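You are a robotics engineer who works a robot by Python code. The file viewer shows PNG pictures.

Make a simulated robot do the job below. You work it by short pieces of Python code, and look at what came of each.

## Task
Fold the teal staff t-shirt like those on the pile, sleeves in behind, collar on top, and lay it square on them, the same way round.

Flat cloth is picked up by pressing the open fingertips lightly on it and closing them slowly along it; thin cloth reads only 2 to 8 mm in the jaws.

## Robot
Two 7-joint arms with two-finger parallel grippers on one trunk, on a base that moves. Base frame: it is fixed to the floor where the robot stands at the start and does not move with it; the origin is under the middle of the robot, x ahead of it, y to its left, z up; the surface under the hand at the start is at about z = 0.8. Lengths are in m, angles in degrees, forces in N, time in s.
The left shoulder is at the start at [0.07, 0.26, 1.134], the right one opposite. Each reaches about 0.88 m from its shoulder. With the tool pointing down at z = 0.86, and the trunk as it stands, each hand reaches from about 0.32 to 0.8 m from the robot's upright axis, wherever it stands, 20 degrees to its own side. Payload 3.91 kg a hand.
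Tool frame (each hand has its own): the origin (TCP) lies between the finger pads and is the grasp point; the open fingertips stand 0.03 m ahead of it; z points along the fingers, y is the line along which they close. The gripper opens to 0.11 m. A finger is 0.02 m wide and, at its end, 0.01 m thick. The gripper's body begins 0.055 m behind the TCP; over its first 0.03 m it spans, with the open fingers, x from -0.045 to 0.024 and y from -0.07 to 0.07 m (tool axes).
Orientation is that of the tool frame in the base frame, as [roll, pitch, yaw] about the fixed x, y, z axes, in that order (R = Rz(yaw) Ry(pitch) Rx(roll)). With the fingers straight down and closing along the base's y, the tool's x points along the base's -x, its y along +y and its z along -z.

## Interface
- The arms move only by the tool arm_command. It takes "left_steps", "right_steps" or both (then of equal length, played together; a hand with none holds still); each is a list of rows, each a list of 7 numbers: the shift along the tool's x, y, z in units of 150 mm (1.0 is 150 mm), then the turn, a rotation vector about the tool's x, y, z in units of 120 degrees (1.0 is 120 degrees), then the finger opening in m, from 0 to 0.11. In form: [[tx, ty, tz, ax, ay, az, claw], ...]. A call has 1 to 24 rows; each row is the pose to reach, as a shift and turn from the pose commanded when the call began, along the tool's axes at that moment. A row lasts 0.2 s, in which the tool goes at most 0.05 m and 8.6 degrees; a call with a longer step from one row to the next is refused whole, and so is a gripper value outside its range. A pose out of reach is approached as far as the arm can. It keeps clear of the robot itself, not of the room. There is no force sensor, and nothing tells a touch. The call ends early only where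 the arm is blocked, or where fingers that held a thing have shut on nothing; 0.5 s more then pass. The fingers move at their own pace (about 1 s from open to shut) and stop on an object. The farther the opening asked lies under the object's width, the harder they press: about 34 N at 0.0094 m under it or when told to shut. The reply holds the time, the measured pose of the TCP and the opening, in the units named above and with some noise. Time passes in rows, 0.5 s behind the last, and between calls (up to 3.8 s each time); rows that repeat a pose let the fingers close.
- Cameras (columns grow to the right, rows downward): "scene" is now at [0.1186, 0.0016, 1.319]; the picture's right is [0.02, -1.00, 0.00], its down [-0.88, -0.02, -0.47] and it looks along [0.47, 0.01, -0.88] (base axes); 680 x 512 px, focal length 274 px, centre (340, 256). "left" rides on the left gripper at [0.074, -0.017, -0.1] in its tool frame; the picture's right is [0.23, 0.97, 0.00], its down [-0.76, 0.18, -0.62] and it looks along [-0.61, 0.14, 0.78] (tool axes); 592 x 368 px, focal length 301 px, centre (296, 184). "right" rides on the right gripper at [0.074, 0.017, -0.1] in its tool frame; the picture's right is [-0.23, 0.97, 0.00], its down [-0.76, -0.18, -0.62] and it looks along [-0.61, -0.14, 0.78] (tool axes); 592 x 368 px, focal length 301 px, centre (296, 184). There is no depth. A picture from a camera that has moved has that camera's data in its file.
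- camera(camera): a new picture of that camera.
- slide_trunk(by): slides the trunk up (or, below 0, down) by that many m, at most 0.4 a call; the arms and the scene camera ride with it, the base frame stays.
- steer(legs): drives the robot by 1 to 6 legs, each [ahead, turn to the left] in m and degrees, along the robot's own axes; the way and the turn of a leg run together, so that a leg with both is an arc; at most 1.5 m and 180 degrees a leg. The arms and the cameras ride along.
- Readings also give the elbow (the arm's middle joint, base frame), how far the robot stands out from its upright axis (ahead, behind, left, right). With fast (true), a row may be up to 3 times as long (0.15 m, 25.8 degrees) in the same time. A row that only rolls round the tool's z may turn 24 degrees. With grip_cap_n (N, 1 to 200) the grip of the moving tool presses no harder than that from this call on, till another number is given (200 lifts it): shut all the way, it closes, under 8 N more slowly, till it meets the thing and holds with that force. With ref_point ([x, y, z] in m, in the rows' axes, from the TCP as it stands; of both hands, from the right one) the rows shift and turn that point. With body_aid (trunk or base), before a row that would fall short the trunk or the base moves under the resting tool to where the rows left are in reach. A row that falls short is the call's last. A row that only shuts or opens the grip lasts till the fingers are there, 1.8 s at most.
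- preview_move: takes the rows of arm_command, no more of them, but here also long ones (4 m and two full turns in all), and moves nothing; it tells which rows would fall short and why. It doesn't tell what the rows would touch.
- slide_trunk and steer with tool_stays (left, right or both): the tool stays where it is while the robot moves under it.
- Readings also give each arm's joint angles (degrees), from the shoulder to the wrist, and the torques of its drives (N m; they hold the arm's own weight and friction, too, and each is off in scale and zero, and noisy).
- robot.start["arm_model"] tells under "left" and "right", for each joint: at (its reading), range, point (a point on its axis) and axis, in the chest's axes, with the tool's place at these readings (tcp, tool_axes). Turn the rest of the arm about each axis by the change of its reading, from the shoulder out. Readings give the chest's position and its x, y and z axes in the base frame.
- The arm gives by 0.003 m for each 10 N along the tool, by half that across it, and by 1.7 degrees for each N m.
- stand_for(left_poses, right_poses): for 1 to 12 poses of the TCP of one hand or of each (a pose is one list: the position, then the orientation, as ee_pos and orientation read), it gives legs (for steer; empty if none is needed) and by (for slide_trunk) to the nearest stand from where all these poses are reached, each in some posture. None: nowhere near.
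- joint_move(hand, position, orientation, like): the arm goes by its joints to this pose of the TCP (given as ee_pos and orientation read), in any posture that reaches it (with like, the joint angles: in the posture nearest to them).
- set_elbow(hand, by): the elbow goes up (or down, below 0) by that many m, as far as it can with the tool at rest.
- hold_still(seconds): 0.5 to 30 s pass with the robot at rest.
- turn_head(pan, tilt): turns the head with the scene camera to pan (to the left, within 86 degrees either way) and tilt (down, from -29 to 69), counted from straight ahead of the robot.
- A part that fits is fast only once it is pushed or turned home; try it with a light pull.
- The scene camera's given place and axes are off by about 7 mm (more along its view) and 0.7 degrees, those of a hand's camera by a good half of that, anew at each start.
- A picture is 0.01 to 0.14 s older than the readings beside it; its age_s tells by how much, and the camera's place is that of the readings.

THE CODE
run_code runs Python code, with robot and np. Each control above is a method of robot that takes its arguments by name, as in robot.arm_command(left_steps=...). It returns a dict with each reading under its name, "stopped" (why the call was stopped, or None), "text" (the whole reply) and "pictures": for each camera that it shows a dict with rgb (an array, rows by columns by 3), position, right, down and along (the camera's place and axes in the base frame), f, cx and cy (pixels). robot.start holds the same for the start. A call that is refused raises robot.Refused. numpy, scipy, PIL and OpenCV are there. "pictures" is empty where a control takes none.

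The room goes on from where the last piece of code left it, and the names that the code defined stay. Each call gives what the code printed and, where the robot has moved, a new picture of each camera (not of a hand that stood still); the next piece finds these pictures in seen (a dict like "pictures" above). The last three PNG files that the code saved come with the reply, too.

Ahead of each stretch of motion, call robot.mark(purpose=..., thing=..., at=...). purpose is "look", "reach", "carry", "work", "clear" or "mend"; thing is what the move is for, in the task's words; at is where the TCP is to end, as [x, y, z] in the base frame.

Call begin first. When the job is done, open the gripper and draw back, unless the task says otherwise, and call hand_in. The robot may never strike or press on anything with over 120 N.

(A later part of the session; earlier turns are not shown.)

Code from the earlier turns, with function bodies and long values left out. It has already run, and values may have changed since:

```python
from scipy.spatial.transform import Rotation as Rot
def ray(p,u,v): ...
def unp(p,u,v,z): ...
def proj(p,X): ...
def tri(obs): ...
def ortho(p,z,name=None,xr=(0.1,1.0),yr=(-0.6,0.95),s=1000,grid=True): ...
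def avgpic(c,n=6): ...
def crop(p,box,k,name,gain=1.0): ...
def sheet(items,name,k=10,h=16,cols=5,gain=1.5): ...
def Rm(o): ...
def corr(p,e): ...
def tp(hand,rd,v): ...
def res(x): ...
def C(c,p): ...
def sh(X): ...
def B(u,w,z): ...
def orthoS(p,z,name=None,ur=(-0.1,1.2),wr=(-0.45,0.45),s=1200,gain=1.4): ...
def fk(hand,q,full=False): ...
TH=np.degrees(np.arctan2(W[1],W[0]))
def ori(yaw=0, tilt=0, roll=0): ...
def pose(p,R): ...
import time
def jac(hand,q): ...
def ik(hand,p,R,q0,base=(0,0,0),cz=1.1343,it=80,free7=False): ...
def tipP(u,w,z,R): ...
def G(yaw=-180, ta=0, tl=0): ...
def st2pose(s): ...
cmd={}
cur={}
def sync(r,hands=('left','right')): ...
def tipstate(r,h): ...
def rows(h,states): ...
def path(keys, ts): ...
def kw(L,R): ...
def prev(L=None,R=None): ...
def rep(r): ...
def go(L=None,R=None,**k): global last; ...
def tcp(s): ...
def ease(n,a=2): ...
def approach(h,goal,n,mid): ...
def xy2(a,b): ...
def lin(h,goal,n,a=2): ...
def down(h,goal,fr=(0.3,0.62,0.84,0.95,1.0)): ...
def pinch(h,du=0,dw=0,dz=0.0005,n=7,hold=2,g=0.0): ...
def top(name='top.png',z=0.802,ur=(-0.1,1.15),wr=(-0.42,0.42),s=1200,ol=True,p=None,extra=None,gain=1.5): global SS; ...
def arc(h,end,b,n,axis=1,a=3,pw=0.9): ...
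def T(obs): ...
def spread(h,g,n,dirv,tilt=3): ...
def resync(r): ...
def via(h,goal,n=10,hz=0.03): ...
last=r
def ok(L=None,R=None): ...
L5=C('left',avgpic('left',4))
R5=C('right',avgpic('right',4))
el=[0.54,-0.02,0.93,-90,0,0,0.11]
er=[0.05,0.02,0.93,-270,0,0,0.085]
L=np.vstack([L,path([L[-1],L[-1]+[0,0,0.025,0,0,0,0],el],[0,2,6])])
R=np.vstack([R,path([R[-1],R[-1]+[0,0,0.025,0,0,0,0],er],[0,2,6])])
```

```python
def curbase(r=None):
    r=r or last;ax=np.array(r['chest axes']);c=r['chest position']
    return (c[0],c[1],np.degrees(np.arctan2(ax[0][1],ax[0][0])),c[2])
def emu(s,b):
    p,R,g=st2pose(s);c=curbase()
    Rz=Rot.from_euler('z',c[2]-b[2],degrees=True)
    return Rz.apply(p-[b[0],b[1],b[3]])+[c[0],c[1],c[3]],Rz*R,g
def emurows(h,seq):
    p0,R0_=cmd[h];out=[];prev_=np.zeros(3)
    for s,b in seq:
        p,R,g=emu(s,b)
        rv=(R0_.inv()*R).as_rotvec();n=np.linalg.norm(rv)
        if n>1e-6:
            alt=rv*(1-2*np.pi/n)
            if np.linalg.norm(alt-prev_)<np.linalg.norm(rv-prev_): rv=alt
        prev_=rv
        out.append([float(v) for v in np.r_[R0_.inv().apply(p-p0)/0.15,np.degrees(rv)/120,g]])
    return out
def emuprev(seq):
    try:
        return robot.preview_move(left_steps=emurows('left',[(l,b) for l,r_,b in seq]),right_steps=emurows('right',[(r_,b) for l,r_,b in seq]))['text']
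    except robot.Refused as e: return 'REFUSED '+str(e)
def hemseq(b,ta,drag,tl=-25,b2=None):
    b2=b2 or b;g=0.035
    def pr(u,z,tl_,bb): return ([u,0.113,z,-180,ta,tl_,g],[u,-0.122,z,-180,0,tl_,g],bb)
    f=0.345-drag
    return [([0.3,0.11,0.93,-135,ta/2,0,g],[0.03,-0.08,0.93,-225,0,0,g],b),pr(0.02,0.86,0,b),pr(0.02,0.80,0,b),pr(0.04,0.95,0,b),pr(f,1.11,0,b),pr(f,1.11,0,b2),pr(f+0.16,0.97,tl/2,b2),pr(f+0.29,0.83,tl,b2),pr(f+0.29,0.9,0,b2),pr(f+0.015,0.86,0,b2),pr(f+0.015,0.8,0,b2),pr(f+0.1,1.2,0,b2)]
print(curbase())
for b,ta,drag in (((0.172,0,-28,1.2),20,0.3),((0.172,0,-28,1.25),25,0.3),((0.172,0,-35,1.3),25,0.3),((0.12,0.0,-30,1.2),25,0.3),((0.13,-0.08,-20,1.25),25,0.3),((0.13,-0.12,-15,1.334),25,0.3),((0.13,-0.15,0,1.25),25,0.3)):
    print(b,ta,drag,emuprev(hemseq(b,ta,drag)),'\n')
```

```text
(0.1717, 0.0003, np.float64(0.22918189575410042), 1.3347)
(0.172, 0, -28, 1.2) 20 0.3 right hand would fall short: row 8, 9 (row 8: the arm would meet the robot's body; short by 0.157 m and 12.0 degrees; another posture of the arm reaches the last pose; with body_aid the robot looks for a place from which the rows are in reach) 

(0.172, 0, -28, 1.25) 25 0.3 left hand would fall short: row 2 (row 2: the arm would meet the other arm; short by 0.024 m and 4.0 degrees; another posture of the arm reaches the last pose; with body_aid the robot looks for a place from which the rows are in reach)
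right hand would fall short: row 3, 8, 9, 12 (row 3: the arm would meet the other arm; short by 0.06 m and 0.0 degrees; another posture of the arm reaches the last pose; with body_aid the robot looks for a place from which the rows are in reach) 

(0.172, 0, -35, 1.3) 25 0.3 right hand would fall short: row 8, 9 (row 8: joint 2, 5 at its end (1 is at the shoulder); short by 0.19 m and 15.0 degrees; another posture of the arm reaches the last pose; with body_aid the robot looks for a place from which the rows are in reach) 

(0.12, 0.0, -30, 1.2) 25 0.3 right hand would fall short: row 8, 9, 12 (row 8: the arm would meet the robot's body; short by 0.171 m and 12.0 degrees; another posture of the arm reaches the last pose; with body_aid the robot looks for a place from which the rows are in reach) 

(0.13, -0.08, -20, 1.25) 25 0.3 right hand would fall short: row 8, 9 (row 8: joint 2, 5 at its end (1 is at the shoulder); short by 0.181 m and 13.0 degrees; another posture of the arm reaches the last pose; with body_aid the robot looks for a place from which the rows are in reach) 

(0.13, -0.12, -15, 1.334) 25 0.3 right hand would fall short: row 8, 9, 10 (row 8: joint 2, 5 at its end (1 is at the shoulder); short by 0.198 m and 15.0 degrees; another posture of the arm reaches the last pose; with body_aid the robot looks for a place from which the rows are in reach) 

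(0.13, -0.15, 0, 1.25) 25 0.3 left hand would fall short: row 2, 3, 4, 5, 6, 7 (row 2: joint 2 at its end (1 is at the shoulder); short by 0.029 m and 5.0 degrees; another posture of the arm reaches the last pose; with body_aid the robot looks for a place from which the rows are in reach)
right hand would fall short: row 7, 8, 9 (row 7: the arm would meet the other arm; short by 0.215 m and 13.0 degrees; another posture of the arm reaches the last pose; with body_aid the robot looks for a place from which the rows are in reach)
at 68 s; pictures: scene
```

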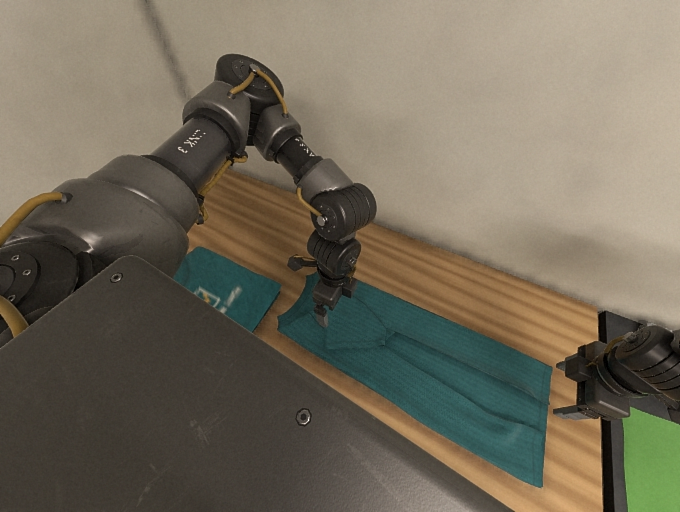

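```python
import re,itertools
def short(t): return re.sub(r'; with body_aid[^)]*\)',')',t).replace(' (1 is at the shoulder)','').replace('would fall short','').replace('\n',' | ')
for b,ta in (((0.155,0.0,-35,1.18),8),((0.15,0.0,-30,1.18),15)):
  for b2 in (None,(0.09,0.03,-15,1.18),(0.07,0.04,-5,1.18),(0.09,0.03,-15,1.3),(0.03,0.06,-15,1.18)):
    for drag,tl in ((0.3,0),(0.35,-15)):
        print(b,b2,drag,tl,short(emuprev(hemseq(b,ta,drag,tl,b2))))
```

```text
(0.155, 0.0, -35, 1.18) None 0.3 0 right hand : row 8, 9 (row 8: joint 2, 5 at its end; short by 0.067 m and 0.0 degrees; another posture of the arm reaches the last pose)
(0.155, 0.0, -35, 1.18) None 0.35 -15 right hand : row 8, 9 (row 8: joint 2, 5 at its end; short by 0.087 m and 4.0 degrees; another posture of the arm reaches the last pose)
(0.155, 0.0, -35, 1.18) (0.09, 0.03, -15, 1.18) 0.3 0 left hand : row 6, 7, 10, 11, 12 (row 6: the arm would meet the robot's body; short by 0.167 m and 14.0 degrees; no clear posture reaches the last pose from here; it does with the base 0.2 m ahead and 0.0 to the left; it does with the tool turned by [-13.0, -27.0, -3.0] degrees about the base axes)
(0.155, 0.0, -35, 1.18) (0.09, 0.03, -15, 1.18) 0.35 -15 left hand : row 6, 7, 10, 11, 12 (row 6: the arm would meet the robot's body; short by 0.234 m and 20.0 degrees; no clear posture reaches the last pose from here; it does with the base 0.3 m ahead and 0.0 to the left; it does with the tool turned by [-13.0, -27.0, -3.0] degrees about the base axes)
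(0.155, 0.0, -35, 1.18) (0.07, 0.04, -5, 1.18) 0.3 0 left hand : row 6, 7, 8, 10, 11, 12 (row 6: the arm would meet the robot's body; short by 0.277 m and 23.0 degrees; no clear posture reaches the last pose from here)
(0.155, 0.0, -35, 1.18) (0.07, 0.04, -5, 1.18) 0.35 -15 left hand : row 6, 7, 8, 10, 11, 12 (row 6: the arm would meet the robot's body; short by 0.353 m and 29.0 degrees; no clear posture reaches the last pose from here)
(0.155, 0.0, -35, 1.18) (0.09, 0.03, -15, 1.3) 0.3 0 left hand : row 6, 7, 10, 11, 12 (row 6: the arm would meet the robot's body; short by 0.165 m and 13.0 degrees; no clear posture reaches the last pose from here; it does with the base 0.1 m ahead and 0.0 to the left; it does with the tool turned by [-6.0, -14.0, -1.0] degrees about the base axes)
(0.155, 0.0, -35, 1.18) (0.09, 0.03, -15, 1.3) 0.35 -15 left hand : row 6, 7, 10, 11, 12 (row 6: the arm would meet the robot's body; short by 0.26 m and 20.0 degrees; no clear posture reaches the last pose from here; it does with the base 0.2 m ahead and 0.0 to the left; it does with the tool turned by [-13.0, -27.0, -3.0] degrees about the base axes)
(0.155, 0.0, -35, 1.18) (0.03, 0.06, -15, 1.18) 0.3 0 left hand : row 6, 7, 10, 11, 12 (row 6: the arm would meet the robot's body; short by 0.21 m and 15.0 degrees; no clear posture reaches the last pose from here; it does with the base 0.3 m ahead and 0.0 to the left; it does with the tool turned by [-13.0, -27.0, -3.0] degrees about the base axes)
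(0.155, 0.0, -35, 1.18) (0.03, 0.06, -15, 1.18) 0.35 -15 left hand : row 6, 7, 10, 11, 12 (row 6: the arm would meet the robot's body; short by 0.267 m and 20.0 degrees; no clear posture reaches the last pose from here; it does with the base 0.45 m ahead and 0.0 to the left)
(0.15, 0.0, -30, 1.18) None 0.3 0 right hand : row 8, 9 (row 8: joint 2, 5 at its end; short by 0.031 m and 0.0 degrees; another posture of the arm reaches the last pose)
(0.15, 0.0, -30, 1.18) None 0.35 -15 left hand : row 5, 6 (row 5: the arm would meet the robot's body; short by 0.052 m and 0.0 degrees; another posture of the arm reaches the last pose) | right hand : row 8, 9 (row 8: joint 2, 5 at its end; short by 0.062 m and 3.0 degrees; another posture of the arm reaches the last pose)
(0.15, 0.0, -30, 1.18) (0.09, 0.03, -15, 1.18) 0.3 0 left hand : row 6, 7, 10, 11, 12 (row 6: the arm would meet the robot's body; short by 0.157 m and 13.0 degrees; no clear posture reaches the last pose from here; it does with the base 0.2 m ahead and 0.0 to the left; it does with the tool turned by [-6.0, -13.0, -3.0] degrees about the base axes) | right hand : row 12 (row 12: the arm would meet the other arm; short by 0.162 m and 0.0 degrees; another posture of the arm reaches the last pose)
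(0.15, 0.0, -30, 1.18) (0.09, 0.03, -15, 1.18) 0.35 -15 left hand : row 5, 6, 7, 10, 11, 12 (row 5: the arm would meet the robot's body; short by 0.052 m and 0.0 degrees; no clear posture reaches the last pose from here; it does with the base 0.3 m ahead and 0.0 to the left; it does with the tool turned by [-12.0, -27.0, -5.0] degrees about the base axes)
(0.15, 0.0, -30, 1.18) (0.07, 0.04, -5, 1.18) 0.3 0 left hand : row 6, 7, 10, 11, 12 (row 6: the arm would meet the robot's body; short by 0.271 m and 23.0 degrees; no clear posture reaches the last pose from here)
(0.15, 0.0, -30, 1.18) (0.07, 0.04, -5, 1.18) 0.35 -15 left hand : row 5, 6, 7, 10, 11, 12 (row 5: the arm would meet the robot's body; short by 0.052 m and 0.0 degrees; no clear posture reaches the last pose from here)
(0.15, 0.0, -30, 1.18) (0.09, 0.03, -15, 1.3) 0.3 0 left hand : row 6, 7, 10, 11, 12 (row 6: the arm would meet the robot's body; short by 0.173 m and 12.0 degrees; no clear posture reaches the last pose from here; it does with the base 0.1 m ahead and 0.0 to the left; it does with the tool turned by [5.0, -14.0, 0.0] degrees about the base axes)
(0.15, 0.0, -30, 1.18) (0.09, 0.03, -15, 1.3) 0.35 -15 left hand : row 5, 6, 7, 10, 11, 12 (row 5: the arm would meet the robot's body; short by 0.052 m and 0.0 degrees; no clear posture reaches the last pose from here; it does with the base 0.2 m ahead and 0.0 to the left; it does with the tool turned by [-6.0, -13.0, -3.0] degrees about the base axes)
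(0.15, 0.0, -30, 1.18) (0.03, 0.06, -15, 1.18) 0.3 0 left hand : row 6, 7, 10, 11, 12 (row 6: the arm would meet the robot's body; short by 0.197 m and 13.0 degrees; no clear posture reaches the last pose from here; it does with the base 0.3 m ahead and 0.0 to the left; it does with the tool turned by [-12.0, -27.0, -5.0] degrees about the base axes)
(0.15, 0.0, -30, 1.18) (0.03, 0.06, -15, 1.18) 0.35 -15 left hand : row 5, 6, 7, 10, 11, 12 (row 5: the arm would meet the robot's body; short by 0.052 m and 0.0 degrees; no clear posture reaches the last pose from here)
at 68 s; pictures: scene
```

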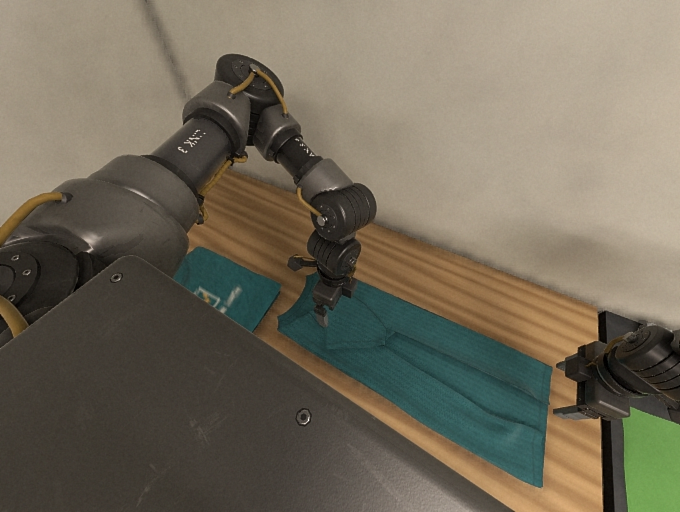

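```python
def firstfail(t):
    m=re.findall(r'(left|right) hand would fall short: row (\d+)[^(]*\(row \d+: ([^;]*)',t)
    return min([(int(n),h,w) for h,n,w in m]) if m else None
us=np.arange(0.25,0.68,0.03)
t0=time.time()
for b in ((0.15,0,-25,1.2),(0.15,0,-10,1.2),(0.08,0.03,-15,1.2),(0.08,0.03,0,1.2),(0.08,0.03,10,1.2),(0.02,0.05,0,1.2),(0.08,0.03,0,1.33),(0.02,0.05,-15,1.2)):
    for tl in (0,20,40):
        g=0.0
        seq=[([0.35,0.11,0.95,-135,0,0,g],[0.1,-0.08,0.95,-225,0,0,g],b)]+[([u,0.113,0.85,-180,5,tl*min(1,(i+1)/3),g],[u,-0.122,0.85,-180,0,tl*min(1,(i+1)/3),g],b) for i,u in enumerate(us)]
        f=firstfail(emuprev(seq))
        print(b,tl,'all' if f is None else (round(us[f[0]-2]-0.03,2) if f[0]>2 else 'start',f[1:]),round(time.time()-t0))
```

```text
(0.15, 0, -25, 1.2) 0 (np.float64(0.34), ('right', 'joint 2, 5 at its end (1 is at the shoulder)')) 0
(0.15, 0, -25, 1.2) 20 (np.float64(0.43), ('right', "the arm would meet the robot's body")) 1
(0.15, 0, -25, 1.2) 40 (np.float64(0.52), ('right', "the arm would meet the robot's body")) 1
(0.15, 0, -10, 1.2) 0 (np.float64(0.4), ('right', 'joint 2, 5 at its end (1 is at the shoulder)')) 2
(0.15, 0, -10, 1.2) 20 (np.float64(0.52), ('right', 'joint 2 at its end (1 is at the shoulder)')) 2
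(0.15, 0, -10, 1.2) 40 (np.float64(0.28), ('left', 'joint 2, 5 at its end (1 is at the shoulder)')) 3
(0.08, 0.03, -15, 1.2) 0 (np.float64(0.43), ('right', 'joint 2, 5 at its end (1 is at the shoulder)')) 3
(0.08, 0.03, -15, 1.2) 20 (np.float64(0.52), ('right', 'joint 2 at its end (1 is at the shoulder)')) 3
(0.08, 0.03, -15, 1.2) 40 (np.float64(0.25), ('left', 'joint 2, 3 at its end (1 is at the shoulder)')) 4
(0.08, 0.03, 0, 1.2) 0 ('start', ('left', 'joint 2 at its end (1 is at the shoulder)')) 4
(0.08, 0.03, 0, 1.2) 20 ('start', ('left', 'joint 2 at its end (1 is at the shoulder)')) 5
(0.08, 0.03, 0, 1.2) 40 ('start', ('left', 'joint 2 at its end (1 is at the shoulder)')) 5
(0.08, 0.03, 10, 1.2) 0 ('start', ('left', 'joint 2 at its end (1 is at the shoulder)')) 6
(0.08, 0.03, 10, 1.2) 20 ('start', ('left', 'joint 2 at its end (1 is at the shoulder)')) 6
(0.08, 0.03, 10, 1.2) 40 ('start', ('left', 'joint 2 at its end (1 is at the shoulder)')) 6
(0.02, 0.05, 0, 1.2) 0 ('start', ('left', 'joint 2, 3 at its end (1 is at the shoulder)')) 7
(0.02, 0.05, 0, 1.2) 20 ('start', ('left', 'joint 2, 3 at its end (1 is at the shoulder)')) 7
(0.02, 0.05, 0, 1.2) 40 ('start', ('left', 'joint 2, 3 at its end (1 is at the shoulder)')) 8
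(0.08, 0.03, 0, 1.33) 0 ('start', ('left', 'joint 2 at its end (1 is at the shoulder)')) 8
(0.08, 0.03, 0, 1.33) 20 ('start', ('left', 'joint 2 at its end (1 is at the shoulder)')) 9
(0.08, 0.03, 0, 1.33) 40 ('start', ('left', 'joint 2 at its end (1 is at the shoulder)')) 9
(0.02, 0.05, -15, 1.2) 0 (np.float64(0.43), ('right', 'joint 2, 5 at its end (1 is at the shoulder)')) 10
(0.02, 0.05, -15, 1.2) 20 ('start', ('left', 'joint 3 at its end (1 is at the shoulder)')) 10
(0.02, 0.05, -15, 1.2) 40 ('start', ('left', 'joint 3 at its end (1 is at the shoulder)')) 11
at 68 s; pictures: scene
```

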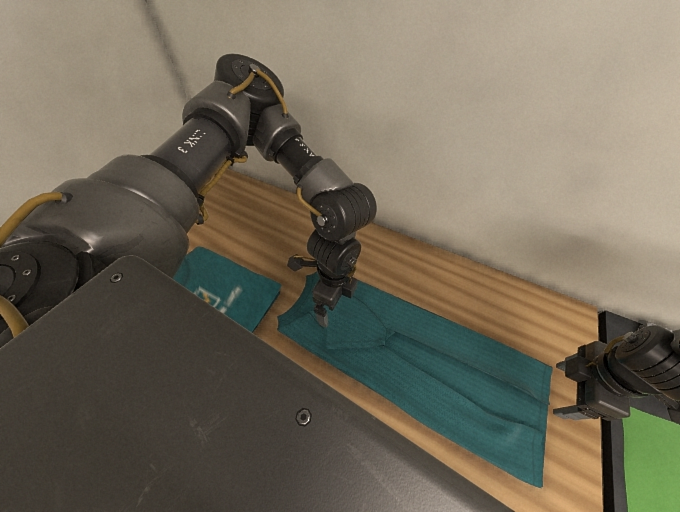

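```python
def seq1(b,ta=12,uf=0.19,ue=0.44,tr=25):
    g=0.0
    def pr(u,z,tll,tlr): return ([u,0.113,z,-180,ta,tll,g],[u,-0.122,z,-180,0,tlr,g],b)
    return [([0.3,0.11,0.93,-135,ta/2,0,g],[0.03,-0.08,0.93,-225,0,0,g],b),pr(0.02,0.86,0,0),pr(0.02,0.80,0,0),pr(0.04,0.95,0,0),pr(0.05,1.18,0,0),pr(uf,1.1,0,0),pr(0.31,0.97,-10,tr/2),pr(ue,0.83,-20,tr),pr(ue,0.88,0,tr),pr(uf,0.86,0,0),pr(uf-0.01,0.8,0,0),pr(0.26,1.0,0,0),pr(0.32,1.22,0,0)]
for b in ((0.155,0,-28,1.18),(0.155,0,-28,1.22),(0.165,0,-26,1.2),(0.16,0,-30,1.22)):
    for ta in (8,15):
        print(b,ta,short(emuprev(seq1(b,ta))))
def pair(u,w,z,ang,b,tlL=0,tlR=0,hw=0.117,g=0):
    # ang: direction from right hand to left hand, from +w toward +u
    a=np.radians(ang);d=np.array([np.sin(a),np.cos(a)])*hw
    return ([u+d[0],w+d[1],z,-180+ang,0,tlL,g],[u-d[0],w-d[1],z,-180+ang,0,tlR,g],b)
def bodypair(bx,by,z,phi,b,**k):
    th=np.radians(b[2]);X=np.array([b[0]+bx*np.cos(th)-by*np.sin(th),b[1]+bx*np.sin(th)+by*np.cos(th)]);u,w=sh(X)
    return pair(u,w,z,phi+b[2]-TH,b,**k)
def seq2(b,b2,tl6=25,tl7=20):
    s=seq1(b);s=[s[0],s[9],s[11],s[12]]
    s+=[bodypair(0.45,0.05,1.22,60,b),bodypair(0.45,0,1.22,90,b),bodypair(0.45,0,1.22+b2[3]-b[3],90,b2),bodypair(0.5,0.0,1.22,(90+184-b2[2])/2,b2)]
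    s+=[pair(1.09,-0.14,1.21,180,b2,tl6/2,tl6),pair(0.98,-0.14,1.09,180,b2,tl7,tl6),pair(0.86,-0.14,0.97,180,b2,tl7,tl7),pair(0.755,-0.14,0.86,180,b2,tl7,tl7),pair(0.74,-0.14,0.84,180,b2,0,0)]
    return s
for b2 in ((0.10,0.17,55,1.2),(0.05,0.27,30,1.2),(0.05,0.22,45,1.2),(0.05,0.22,45,1.33),(0.0,0.3,30,1.2),(0.0,0.3,30,1.33),(0.1,0.12,50,1.2),(0.02,0.35,20,1.25)):
    print(b2,short(emuprev(seq2((0.155,0,-28,1.2),b2))))
```

```text
(0.155, 0, -28, 1.18) 8 left hand : row 5 (row 5: the arm would meet the robot's body; short by 0.062 m and 0.0 degrees; another posture of the arm reaches the last pose)
(0.155, 0, -28, 1.18) 15 left hand : row 5 (row 5: the arm would meet the robot's body; short by 0.046 m and 0.0 degrees; another posture of the arm reaches the last pose)
(0.155, 0, -28, 1.22) 8 left hand : row 5 (row 5: the arm would meet the robot's body; short by 0.017 m and 0.0 degrees; another posture of the arm reaches the last pose)
(0.155, 0, -28, 1.22) 15 every row is in reach
(0.165, 0, -26, 1.2) 8 left hand : row 3, 5 (row 3: joint 2 at its end; short by 0.026 m and 0.0 degrees; another posture of the arm reaches the last pose)
(0.165, 0, -26, 1.2) 15 left hand : row 5 (row 5: the arm would meet the robot's body; short by 0.057 m and 0.0 degrees; another posture of the arm reaches the last pose)
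(0.16, 0, -30, 1.22) 8 every row is in reach
(0.16, 0, -30, 1.22) 15 every row is in reach
(0.1, 0.17, 55, 1.2) left hand : row 11, 12, 13 (row 11: joint 7 at its end; short by 0.028 m and 0.0 degrees; the last pose is in reach with the trunk moved by 0.05 m)
(0.05, 0.27, 30, 1.2) left hand : row 10, 11, 12, 13 (row 10: joint 7 at its end; short by 0.036 m and 2.0 degrees; another posture of the arm reaches the last pose) | right hand : row 9 (row 9: the arm would meet the robot's body; short by 0.051 m and 10.0 degrees; another posture of the arm reaches the last pose)
(0.05, 0.22, 45, 1.2) left hand : row 11, 12, 13 (row 11: joint 5, 7 at its end; short by 0.098 m and 0.0 degrees; another posture of the arm reaches the last pose)
(0.05, 0.22, 45, 1.33) left hand : row 11, 12, 13 (row 11: joint 5, 7 at its end; short by 0.139 m and 0.0 degrees; another posture of the arm reaches the last pose)
(0.0, 0.3, 30, 1.2) left hand : row 10, 11, 12, 13 (row 10: joint 5, 7 at its end; short by 0.037 m and 2.0 degrees; another posture of the arm reaches the last pose)
(0.0, 0.3, 30, 1.33) left hand : row 10, 11, 12, 13 (row 10: joint 7 at its end; short by 0.1 m and 5.0 degrees; another posture of the arm reaches the last pose)
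(0.1, 0.12, 50, 1.2) left hand : row 12, 13 (row 12: joint 7 at its end; short by 0.153 m and 0.0 degrees; the last pose is in reach with the trunk moved by 0.05 m) | right hand : row 9 (row 9: the arm would meet the robot's body; short by 0.054 m and 10.0 degrees; another posture of the arm reaches the last pose)
(0.02, 0.35, 20, 1.25) left hand : row 10, 11, 12, 13 (row 10: joint 1, 7 at its end; short by 0.146 m and 7.0 degrees; another posture of the arm reaches the last pose) | right hand : row 9 (row 9: the arm would meet the robot's body; short by 0.011 m and 2.0 degrees; another posture of the arm reaches the last pose)
at 68 s; pictures: scene
```

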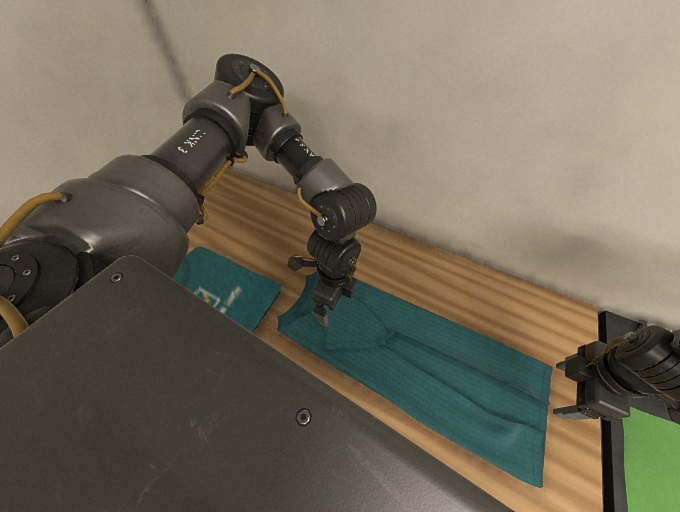

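```python
robot.mark(purpose="reach",thing="teal staff t-shirt: both hem corners",at=tcp([0.02,0.113,0.80,-180,10,0,0]))
r=robot.steer(legs=[[-0.012,-30]]);resync(r);last=r;rep(r);print(curbase())
top(ur=(-0.1,0.8),wr=(-0.25,0.25),s=1800,ol=False)
```

```text
t 70.4 stopped None
left tip [0.3393 0.0016 0.9307] aim [   0.3393    0.0016    0.9307 -119.3825   -0.1362   -0.0381    0.11  ] grip 0.11 
   q [90.1, 25.2, -119.2, 130.5, -66.8, -18.3, 105.7] tq [13.47, 0.68, 6.1, 1.54, -0.02, 0.17, 0.05] elbow [0.724, 0.142, 1.32]
right tip [-0.1068 -0.205   0.931 ] aim [  -0.1068   -0.205     0.931  -299.4825   -0.1363   -0.0378    0.085 ] grip 0.0848 
   q [89.9, 43.0, -115.1, 116.6, -67.4, -11.0, 67.4] tq [14.92, -1.78, 9.07, 2.76, 0.18, -0.04, -0.01] elbow [0.236, -0.61, 1.321]
chest [0.1603, 0.0026, 1.3348] base [0.1593, 0.0037, -29.3]
(0.1603, 0.0026, np.float64(-29.282221075190808), 1.3348)
at 70 s; pictures: scene, right, left, top.png
```

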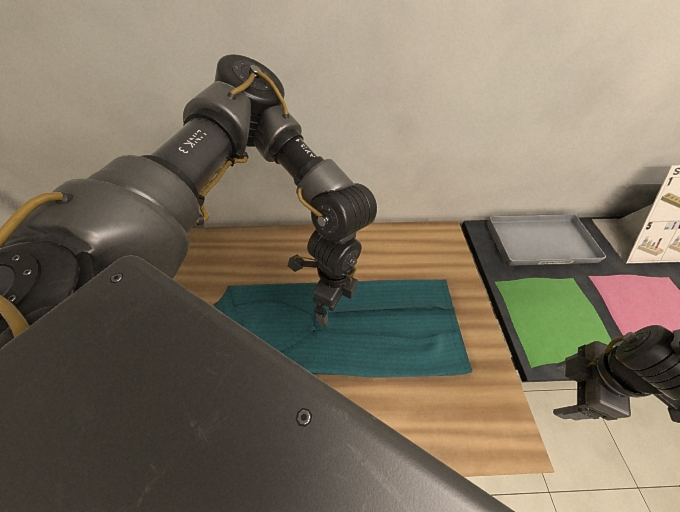

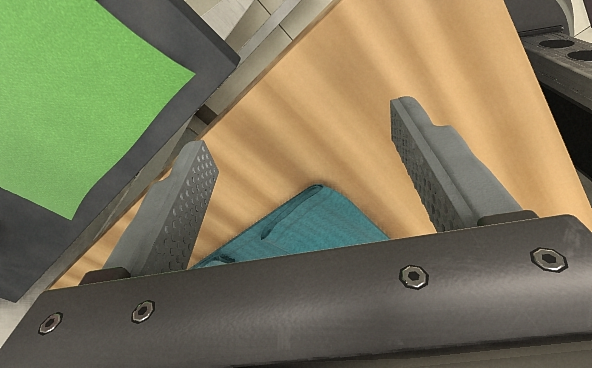

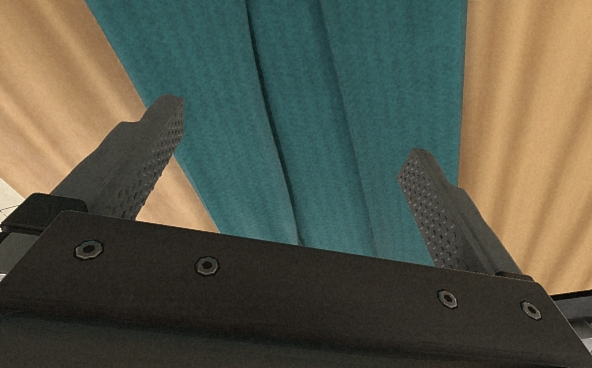

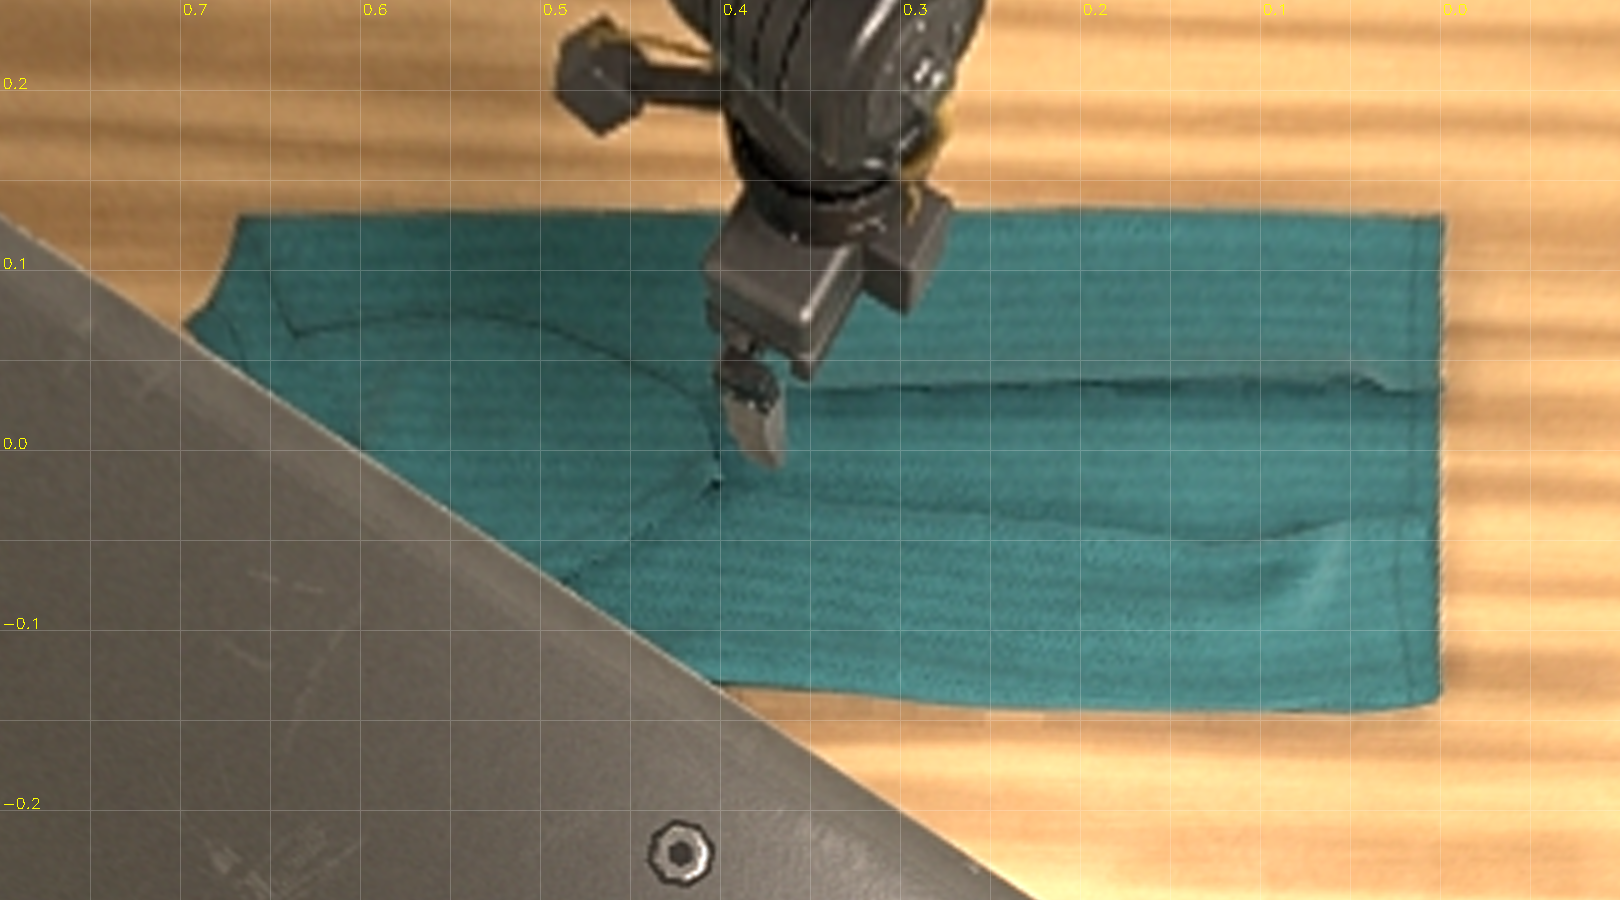

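```python
gl=[0.029,0.108,0.8015,-180,10,0,0.04];gr=[0.030,-0.116,0.8015,-180,0,0,0.04]
hl=np.array(gl)+[0,0,0.165,0,0,0,0];hr=np.array(gr)+[0,0,0.165,0,0,0,0]
n=17
L=path([cur['left'],[0.2,0.10,0.965,-150,5,0,0.07],hl],[0,8,n]);R=lin('right',hr,n)
b=curbase();print(short(emuprev(seq1((b[0],b[1],b[2],1.22),10))))
if ok(L,R):
    r=go(L,R)
    r=robot.slide_trunk(by=-0.115);resync(r);last=r;rep(r)
```

```text
every row is in reach
every row is in reach
t 74.3 stopped None
left tip [0.0294 0.1076 0.9665] aim [   0.029     0.108     0.9665 -180.       10.        0.        0.04  ] grip 0.0398 
   q [93.1, -15.4, -122.9, 51.8, -66.6, 12.9, 14.1] tq [19.22, 1.93, 5.67, -3.44, -0.04, -0.17, -0.02] elbow [0.6, -0.089, 1.337]
right tip [ 0.0304 -0.1151  0.9666] aim [   0.03     -0.116     0.9665 -180.        0.        0.        0.04  ] grip 0.0419 
   q [95.4, 17.2, -114.3, 115.7, -67.3, -4.8, -27.1] tq [15.84, -0.63, 8.97, 1.86, 0.38, -0.23, -0.13] elbow [0.375, -0.513, 1.356]
chest [0.1606, 0.0029, 1.3344] base [0.1593, 0.0037, -29.3]
["left joints allow a turn about the tool's z of: [200.0, -170.0]", "right joints allow a turn about the tool's z of: [200.0, -150.0]"]
t 76.8 stopped None
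left tip [0.0295 0.1078 0.8522] aim [   0.0295    0.1078    0.8522 -180.0811    9.9997   -0.2143    0.04  ] grip 0.0398 
   q [92.7, -15.4, -122.8, 51.5, -66.5, 12.5, 14.0] tq [17.87, 0.64, 4.71, -4.46, -0.03, -0.08, 0.07] elbow [0.6, -0.089, 1.222]
right tip [ 0.0308 -0.1158  0.8525] aim [   0.0308   -0.1158    0.8525 -180.1824   -0.2       0.0006    0.04  ] grip 0.0419 
   q [95.5, 17.0, -115.1, 115.7, -66.5, -5.0, -27.0] tq [15.78, -1.66, 8.62, 1.36, 0.25, -0.2, -0.08] elbow [0.376, -0.512, 1.245]
chest [0.1602, 0.0033, 1.2224] base [0.1593, 0.0037, -29.3]
at 77 s; pictures: scene, right, left
```

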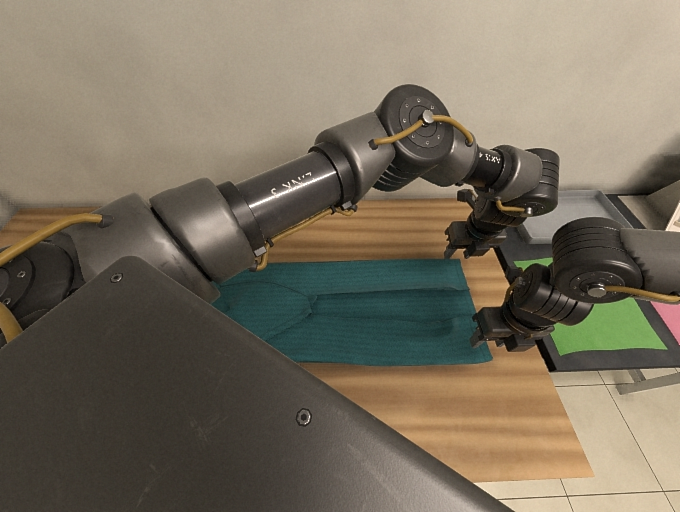

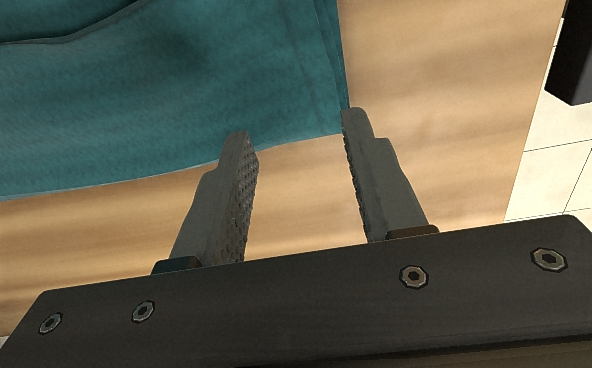

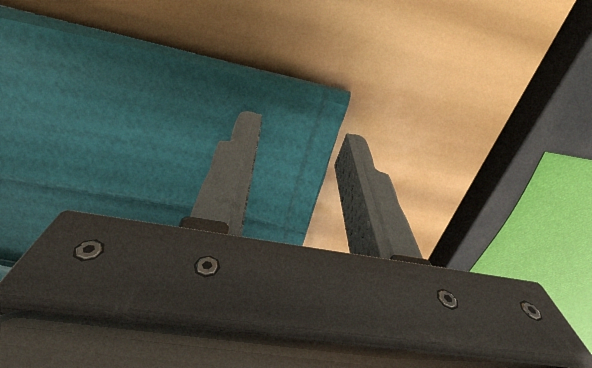

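```python
L6=C('left',seen['left']);R6=C('right',seen['right'])
print([sh(unp(L6,u,v,0.806)) for u,v in ((350,91),(304,245),(200,52))])
print([sh(unp(R6,u,v,0.806)) for u,v in ((343,133),(338,0),(316,0),(336,90),(250,148))])
gl=[0.028,0.108,0.8028,-180,10,0,0.04];gr=[0.031,-0.117,0.8015,-180,0,0,0.04]
L=down('left',gl);R=down('right',gr)
if ok(L,R): r=go(L,R)
```

```text
[array([0.0009, 0.1295]), array([0.    , 0.0085]), array([0.0896, 0.1317])]
[array([ 0.0072, -0.1438]), array([ 0.0001, -0.0707]), array([ 0.0105, -0.0682]), array([ 0.0075, -0.1149]), array([ 0.0685, -0.1412])]
every row is in reach
t 78.4 stopped None
left tip [0.028  0.108  0.8058] aim [   0.028     0.108     0.8028 -180.       10.        0.        0.04  ] grip 0.0398 
   q [86.0, -17.3, -123.3, 43.1, -65.5, 10.1, 9.4] tq [15.3, -0.02, 3.25, -1.75, 0.03, 0.33, 0.07] elbow [0.588, -0.096, 1.179]
right tip [ 0.0309 -0.117   0.8048] aim [   0.031    -0.117     0.8015 -180.        0.        0.        0.04  ] grip 0.0398 
   q [89.8, 16.4, -117.5, 111.6, -64.2, -10.3, -30.7] tq [12.84, -2.06, 5.83, 1.71, 0.57, -0.12, 0.02] elbow [0.378, -0.509, 1.206]
chest [0.1588, 0.0041, 1.221] base [0.1593, 0.0037, -29.3]
["left joints allow a turn about the tool's z of: [200.0, -190.0]", "right joints allow a turn about the tool's z of: [200.0, -150.0]"]
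at 78 s; pictures: scene, right, left
```

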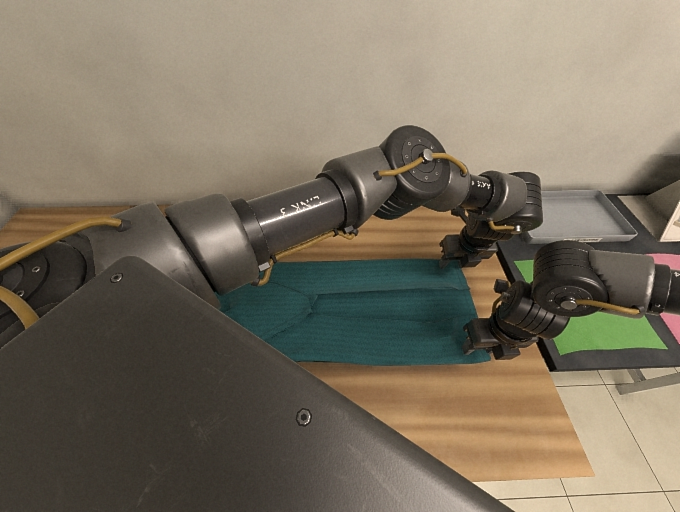

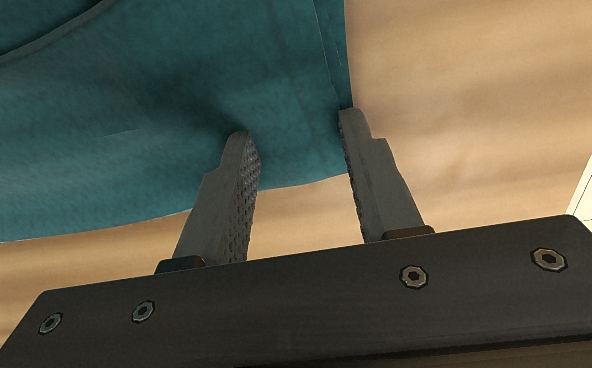

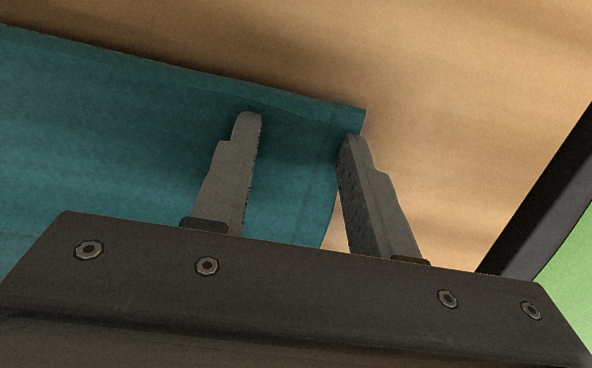

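```python
robot.mark(purpose="work",thing="teal staff t-shirt: pinch the hem corners",at=tcp(cur['left']))
r=go(pinch('left',du=0.016,dz=0,hold=1),pinch('right',du=0.016,dz=0,hold=1))
```

```text
t 80.2 stopped None
left tip [0.0428 0.1076 0.8063] aim [   0.044     0.108     0.8028 -180.       10.        0.        0.    ] grip 0.0088 
   q [87.0, -13.7, -121.0, 50.7, -65.9, 6.3, 12.1] tq [14.86, 1.56, 3.66, -1.37, -0.98, 0.31, -0.04] elbow [0.606, -0.081, 1.186]
right tip [ 0.0455 -0.1166  0.8044] aim [   0.047    -0.117     0.8015 -180.        0.        0.        0.    ] grip 0.0023 
   q [89.4, 14.4, -117.0, 112.1, -65.0, -10.8, -28.0] tq [12.65, -2.82, 6.12, 2.32, 1.06, 0.03, 0.0] elbow [0.387, -0.499, 1.2031]
chest [0.159, 0.0036, 1.2209] base [0.1593, 0.0037, -29.3]
["left joints allow a turn about the tool's z of: [200.0, -180.0]", "right joints allow a turn about the tool's z of: [200.0, -150.0]"]
at 80 s; pictures: scene, right, left
```

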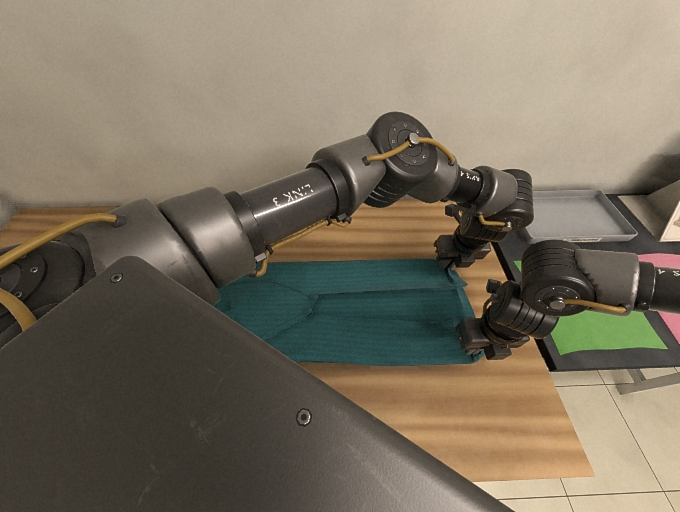

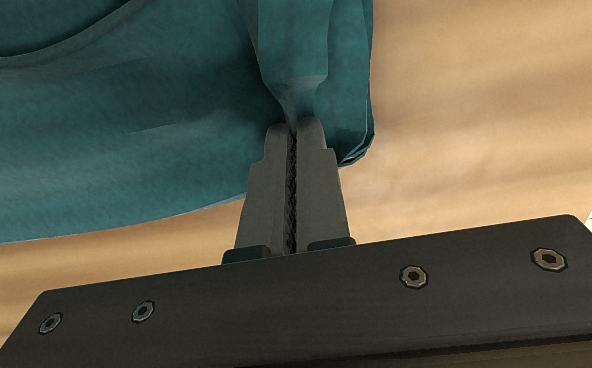

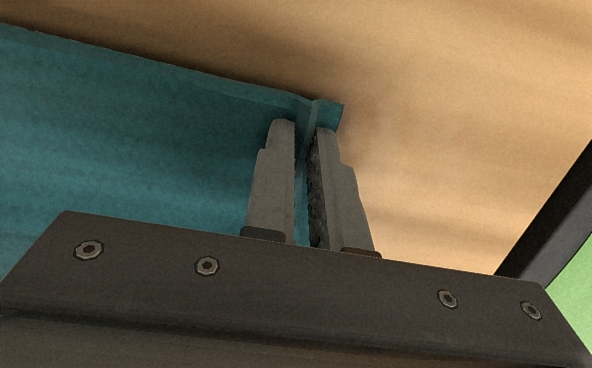

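```python
L=lin('left',[0.05,0.108,0.885,-180,10,0,0],5);R=lin('right',[0.052,-0.117,0.885,-180,0,0,0],5)
robot.mark(purpose="work",thing="teal staff t-shirt: fold the hem up to the collar",at=tcp([0.44,0.108,0.83,-180,10,-20,0]))
if ok(L,R):
    r=go(L,R)
    S7=C('scene',avgpic('scene',3));crop(S7,(380,220,560,390),7,'c1.png',1.8)
```

```text
every row is in reach
t 81.9 stopped None
left tip [0.0497 0.1081 0.8848] aim [   0.05     0.108    0.885 -180.      10.       0.       0.   ] grip 0.0086 
   q [95.8, -9.9, -114.8, 60.7, -72.7, 7.8, 15.3] tq [18.85, 1.45, 5.73, -3.65, -0.2, -0.01, -0.12] elbow [0.624, -0.065, 1.243]
right tip [ 0.0515 -0.1165  0.884 ] aim [   0.052   -0.117    0.885 -180.       0.       0.       0.   ] grip 0.0021 
   q [99.3, 15.0, -112.0, 119.9, -68.7, -1.9, -20.9] tq [15.55, -1.33, 8.7, 1.19, 0.19, -0.04, -0.11] elbow [0.382, -0.5, 1.267]
chest [0.1608, 0.0029, 1.2187] base [0.1593, 0.0037, -29.3]
["left joints allow a turn about the tool's z of: [210.0, -160.0]", "right joints allow a turn about the tool's z of: [190.0, -150.0]"]
at 84 s; pictures: scene, right, left, c1.png
```

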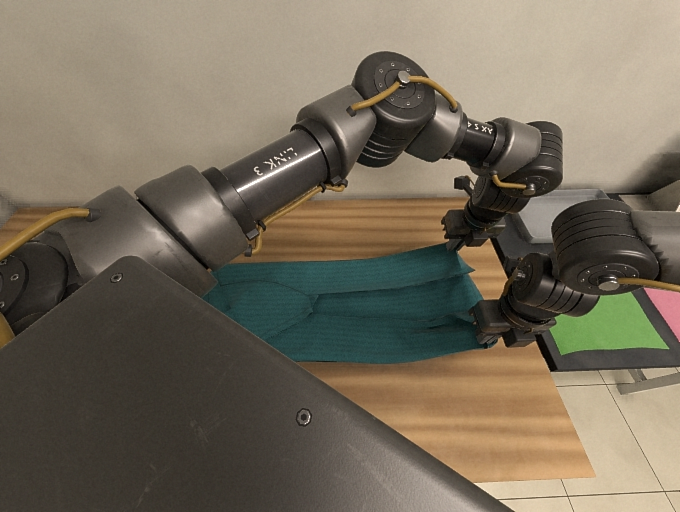

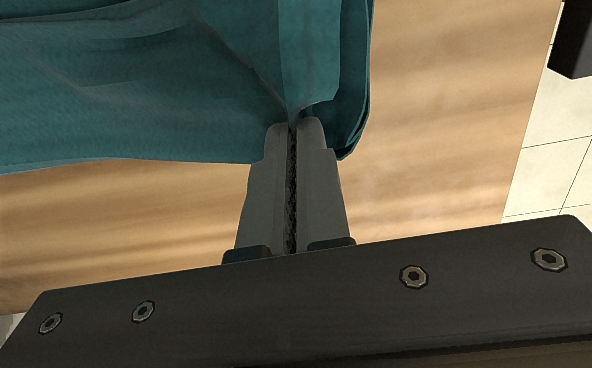

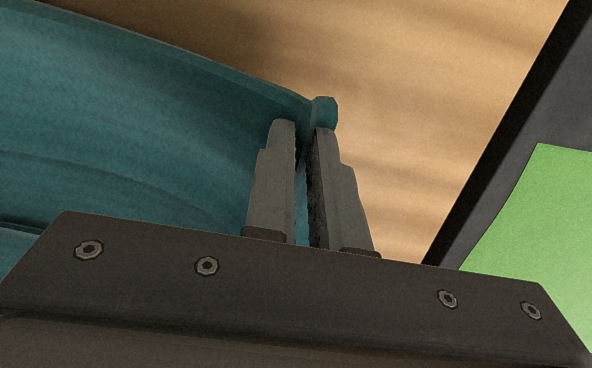

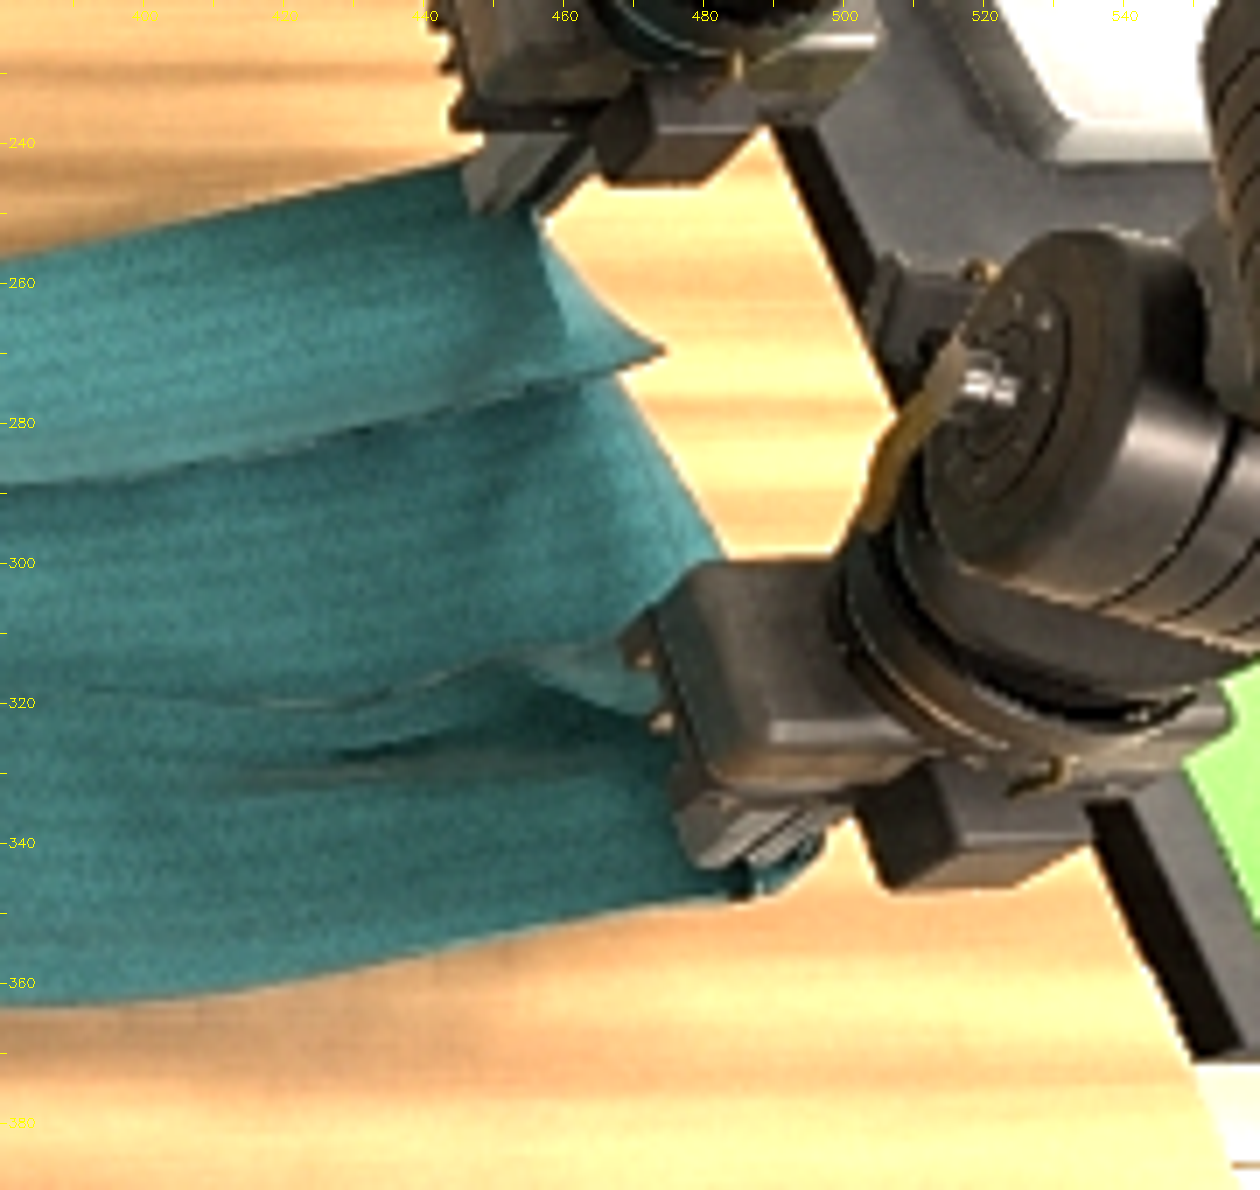

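```python
L=lin('left',[0.055,0.108,1.17,-180,10,0,0],11);R=lin('right',[0.055,-0.117,1.17,-180,0,0,0],11)
if ok(L,R):
    r=go(L,R)
    top(ur=(-0.1,0.8),wr=(-0.25,0.25),s=1800,ol=False)
```

```text
every row is in reach
t 86.5 stopped None
left tip [0.0547 0.1081 1.1695] aim [   0.055    0.108    1.17  -180.      10.       0.       0.   ] grip 0.0086 
   q [131.2, -15.8, -130.8, 57.4, -71.7, 51.0, 10.6] tq [16.45, 10.1, 1.68, -8.64, -0.26, -0.15, -0.19] elbow [0.533, -0.052, 1.44]
right tip [ 0.0551 -0.1181  1.1694] aim [   0.055   -0.117    1.17  -180.       0.       0.       0.   ] grip 0.0021 
   q [138.0, 17.8, -105.1, 115.6, -69.5, 41.0, -24.5] tq [13.11, -0.8, 7.38, -3.57, 0.06, -0.11, -0.03] elbow [0.272, -0.458, 1.489]
chest [0.1605, 0.0034, 1.2197] base [0.1593, 0.0037, -29.3]
["left joints allow a turn about the tool's z of: [50.0, -170.0]", "right joints allow a turn about the tool's z of: [190.0, -150.0]"]
at 87 s; pictures: scene, right, left, top.png
```

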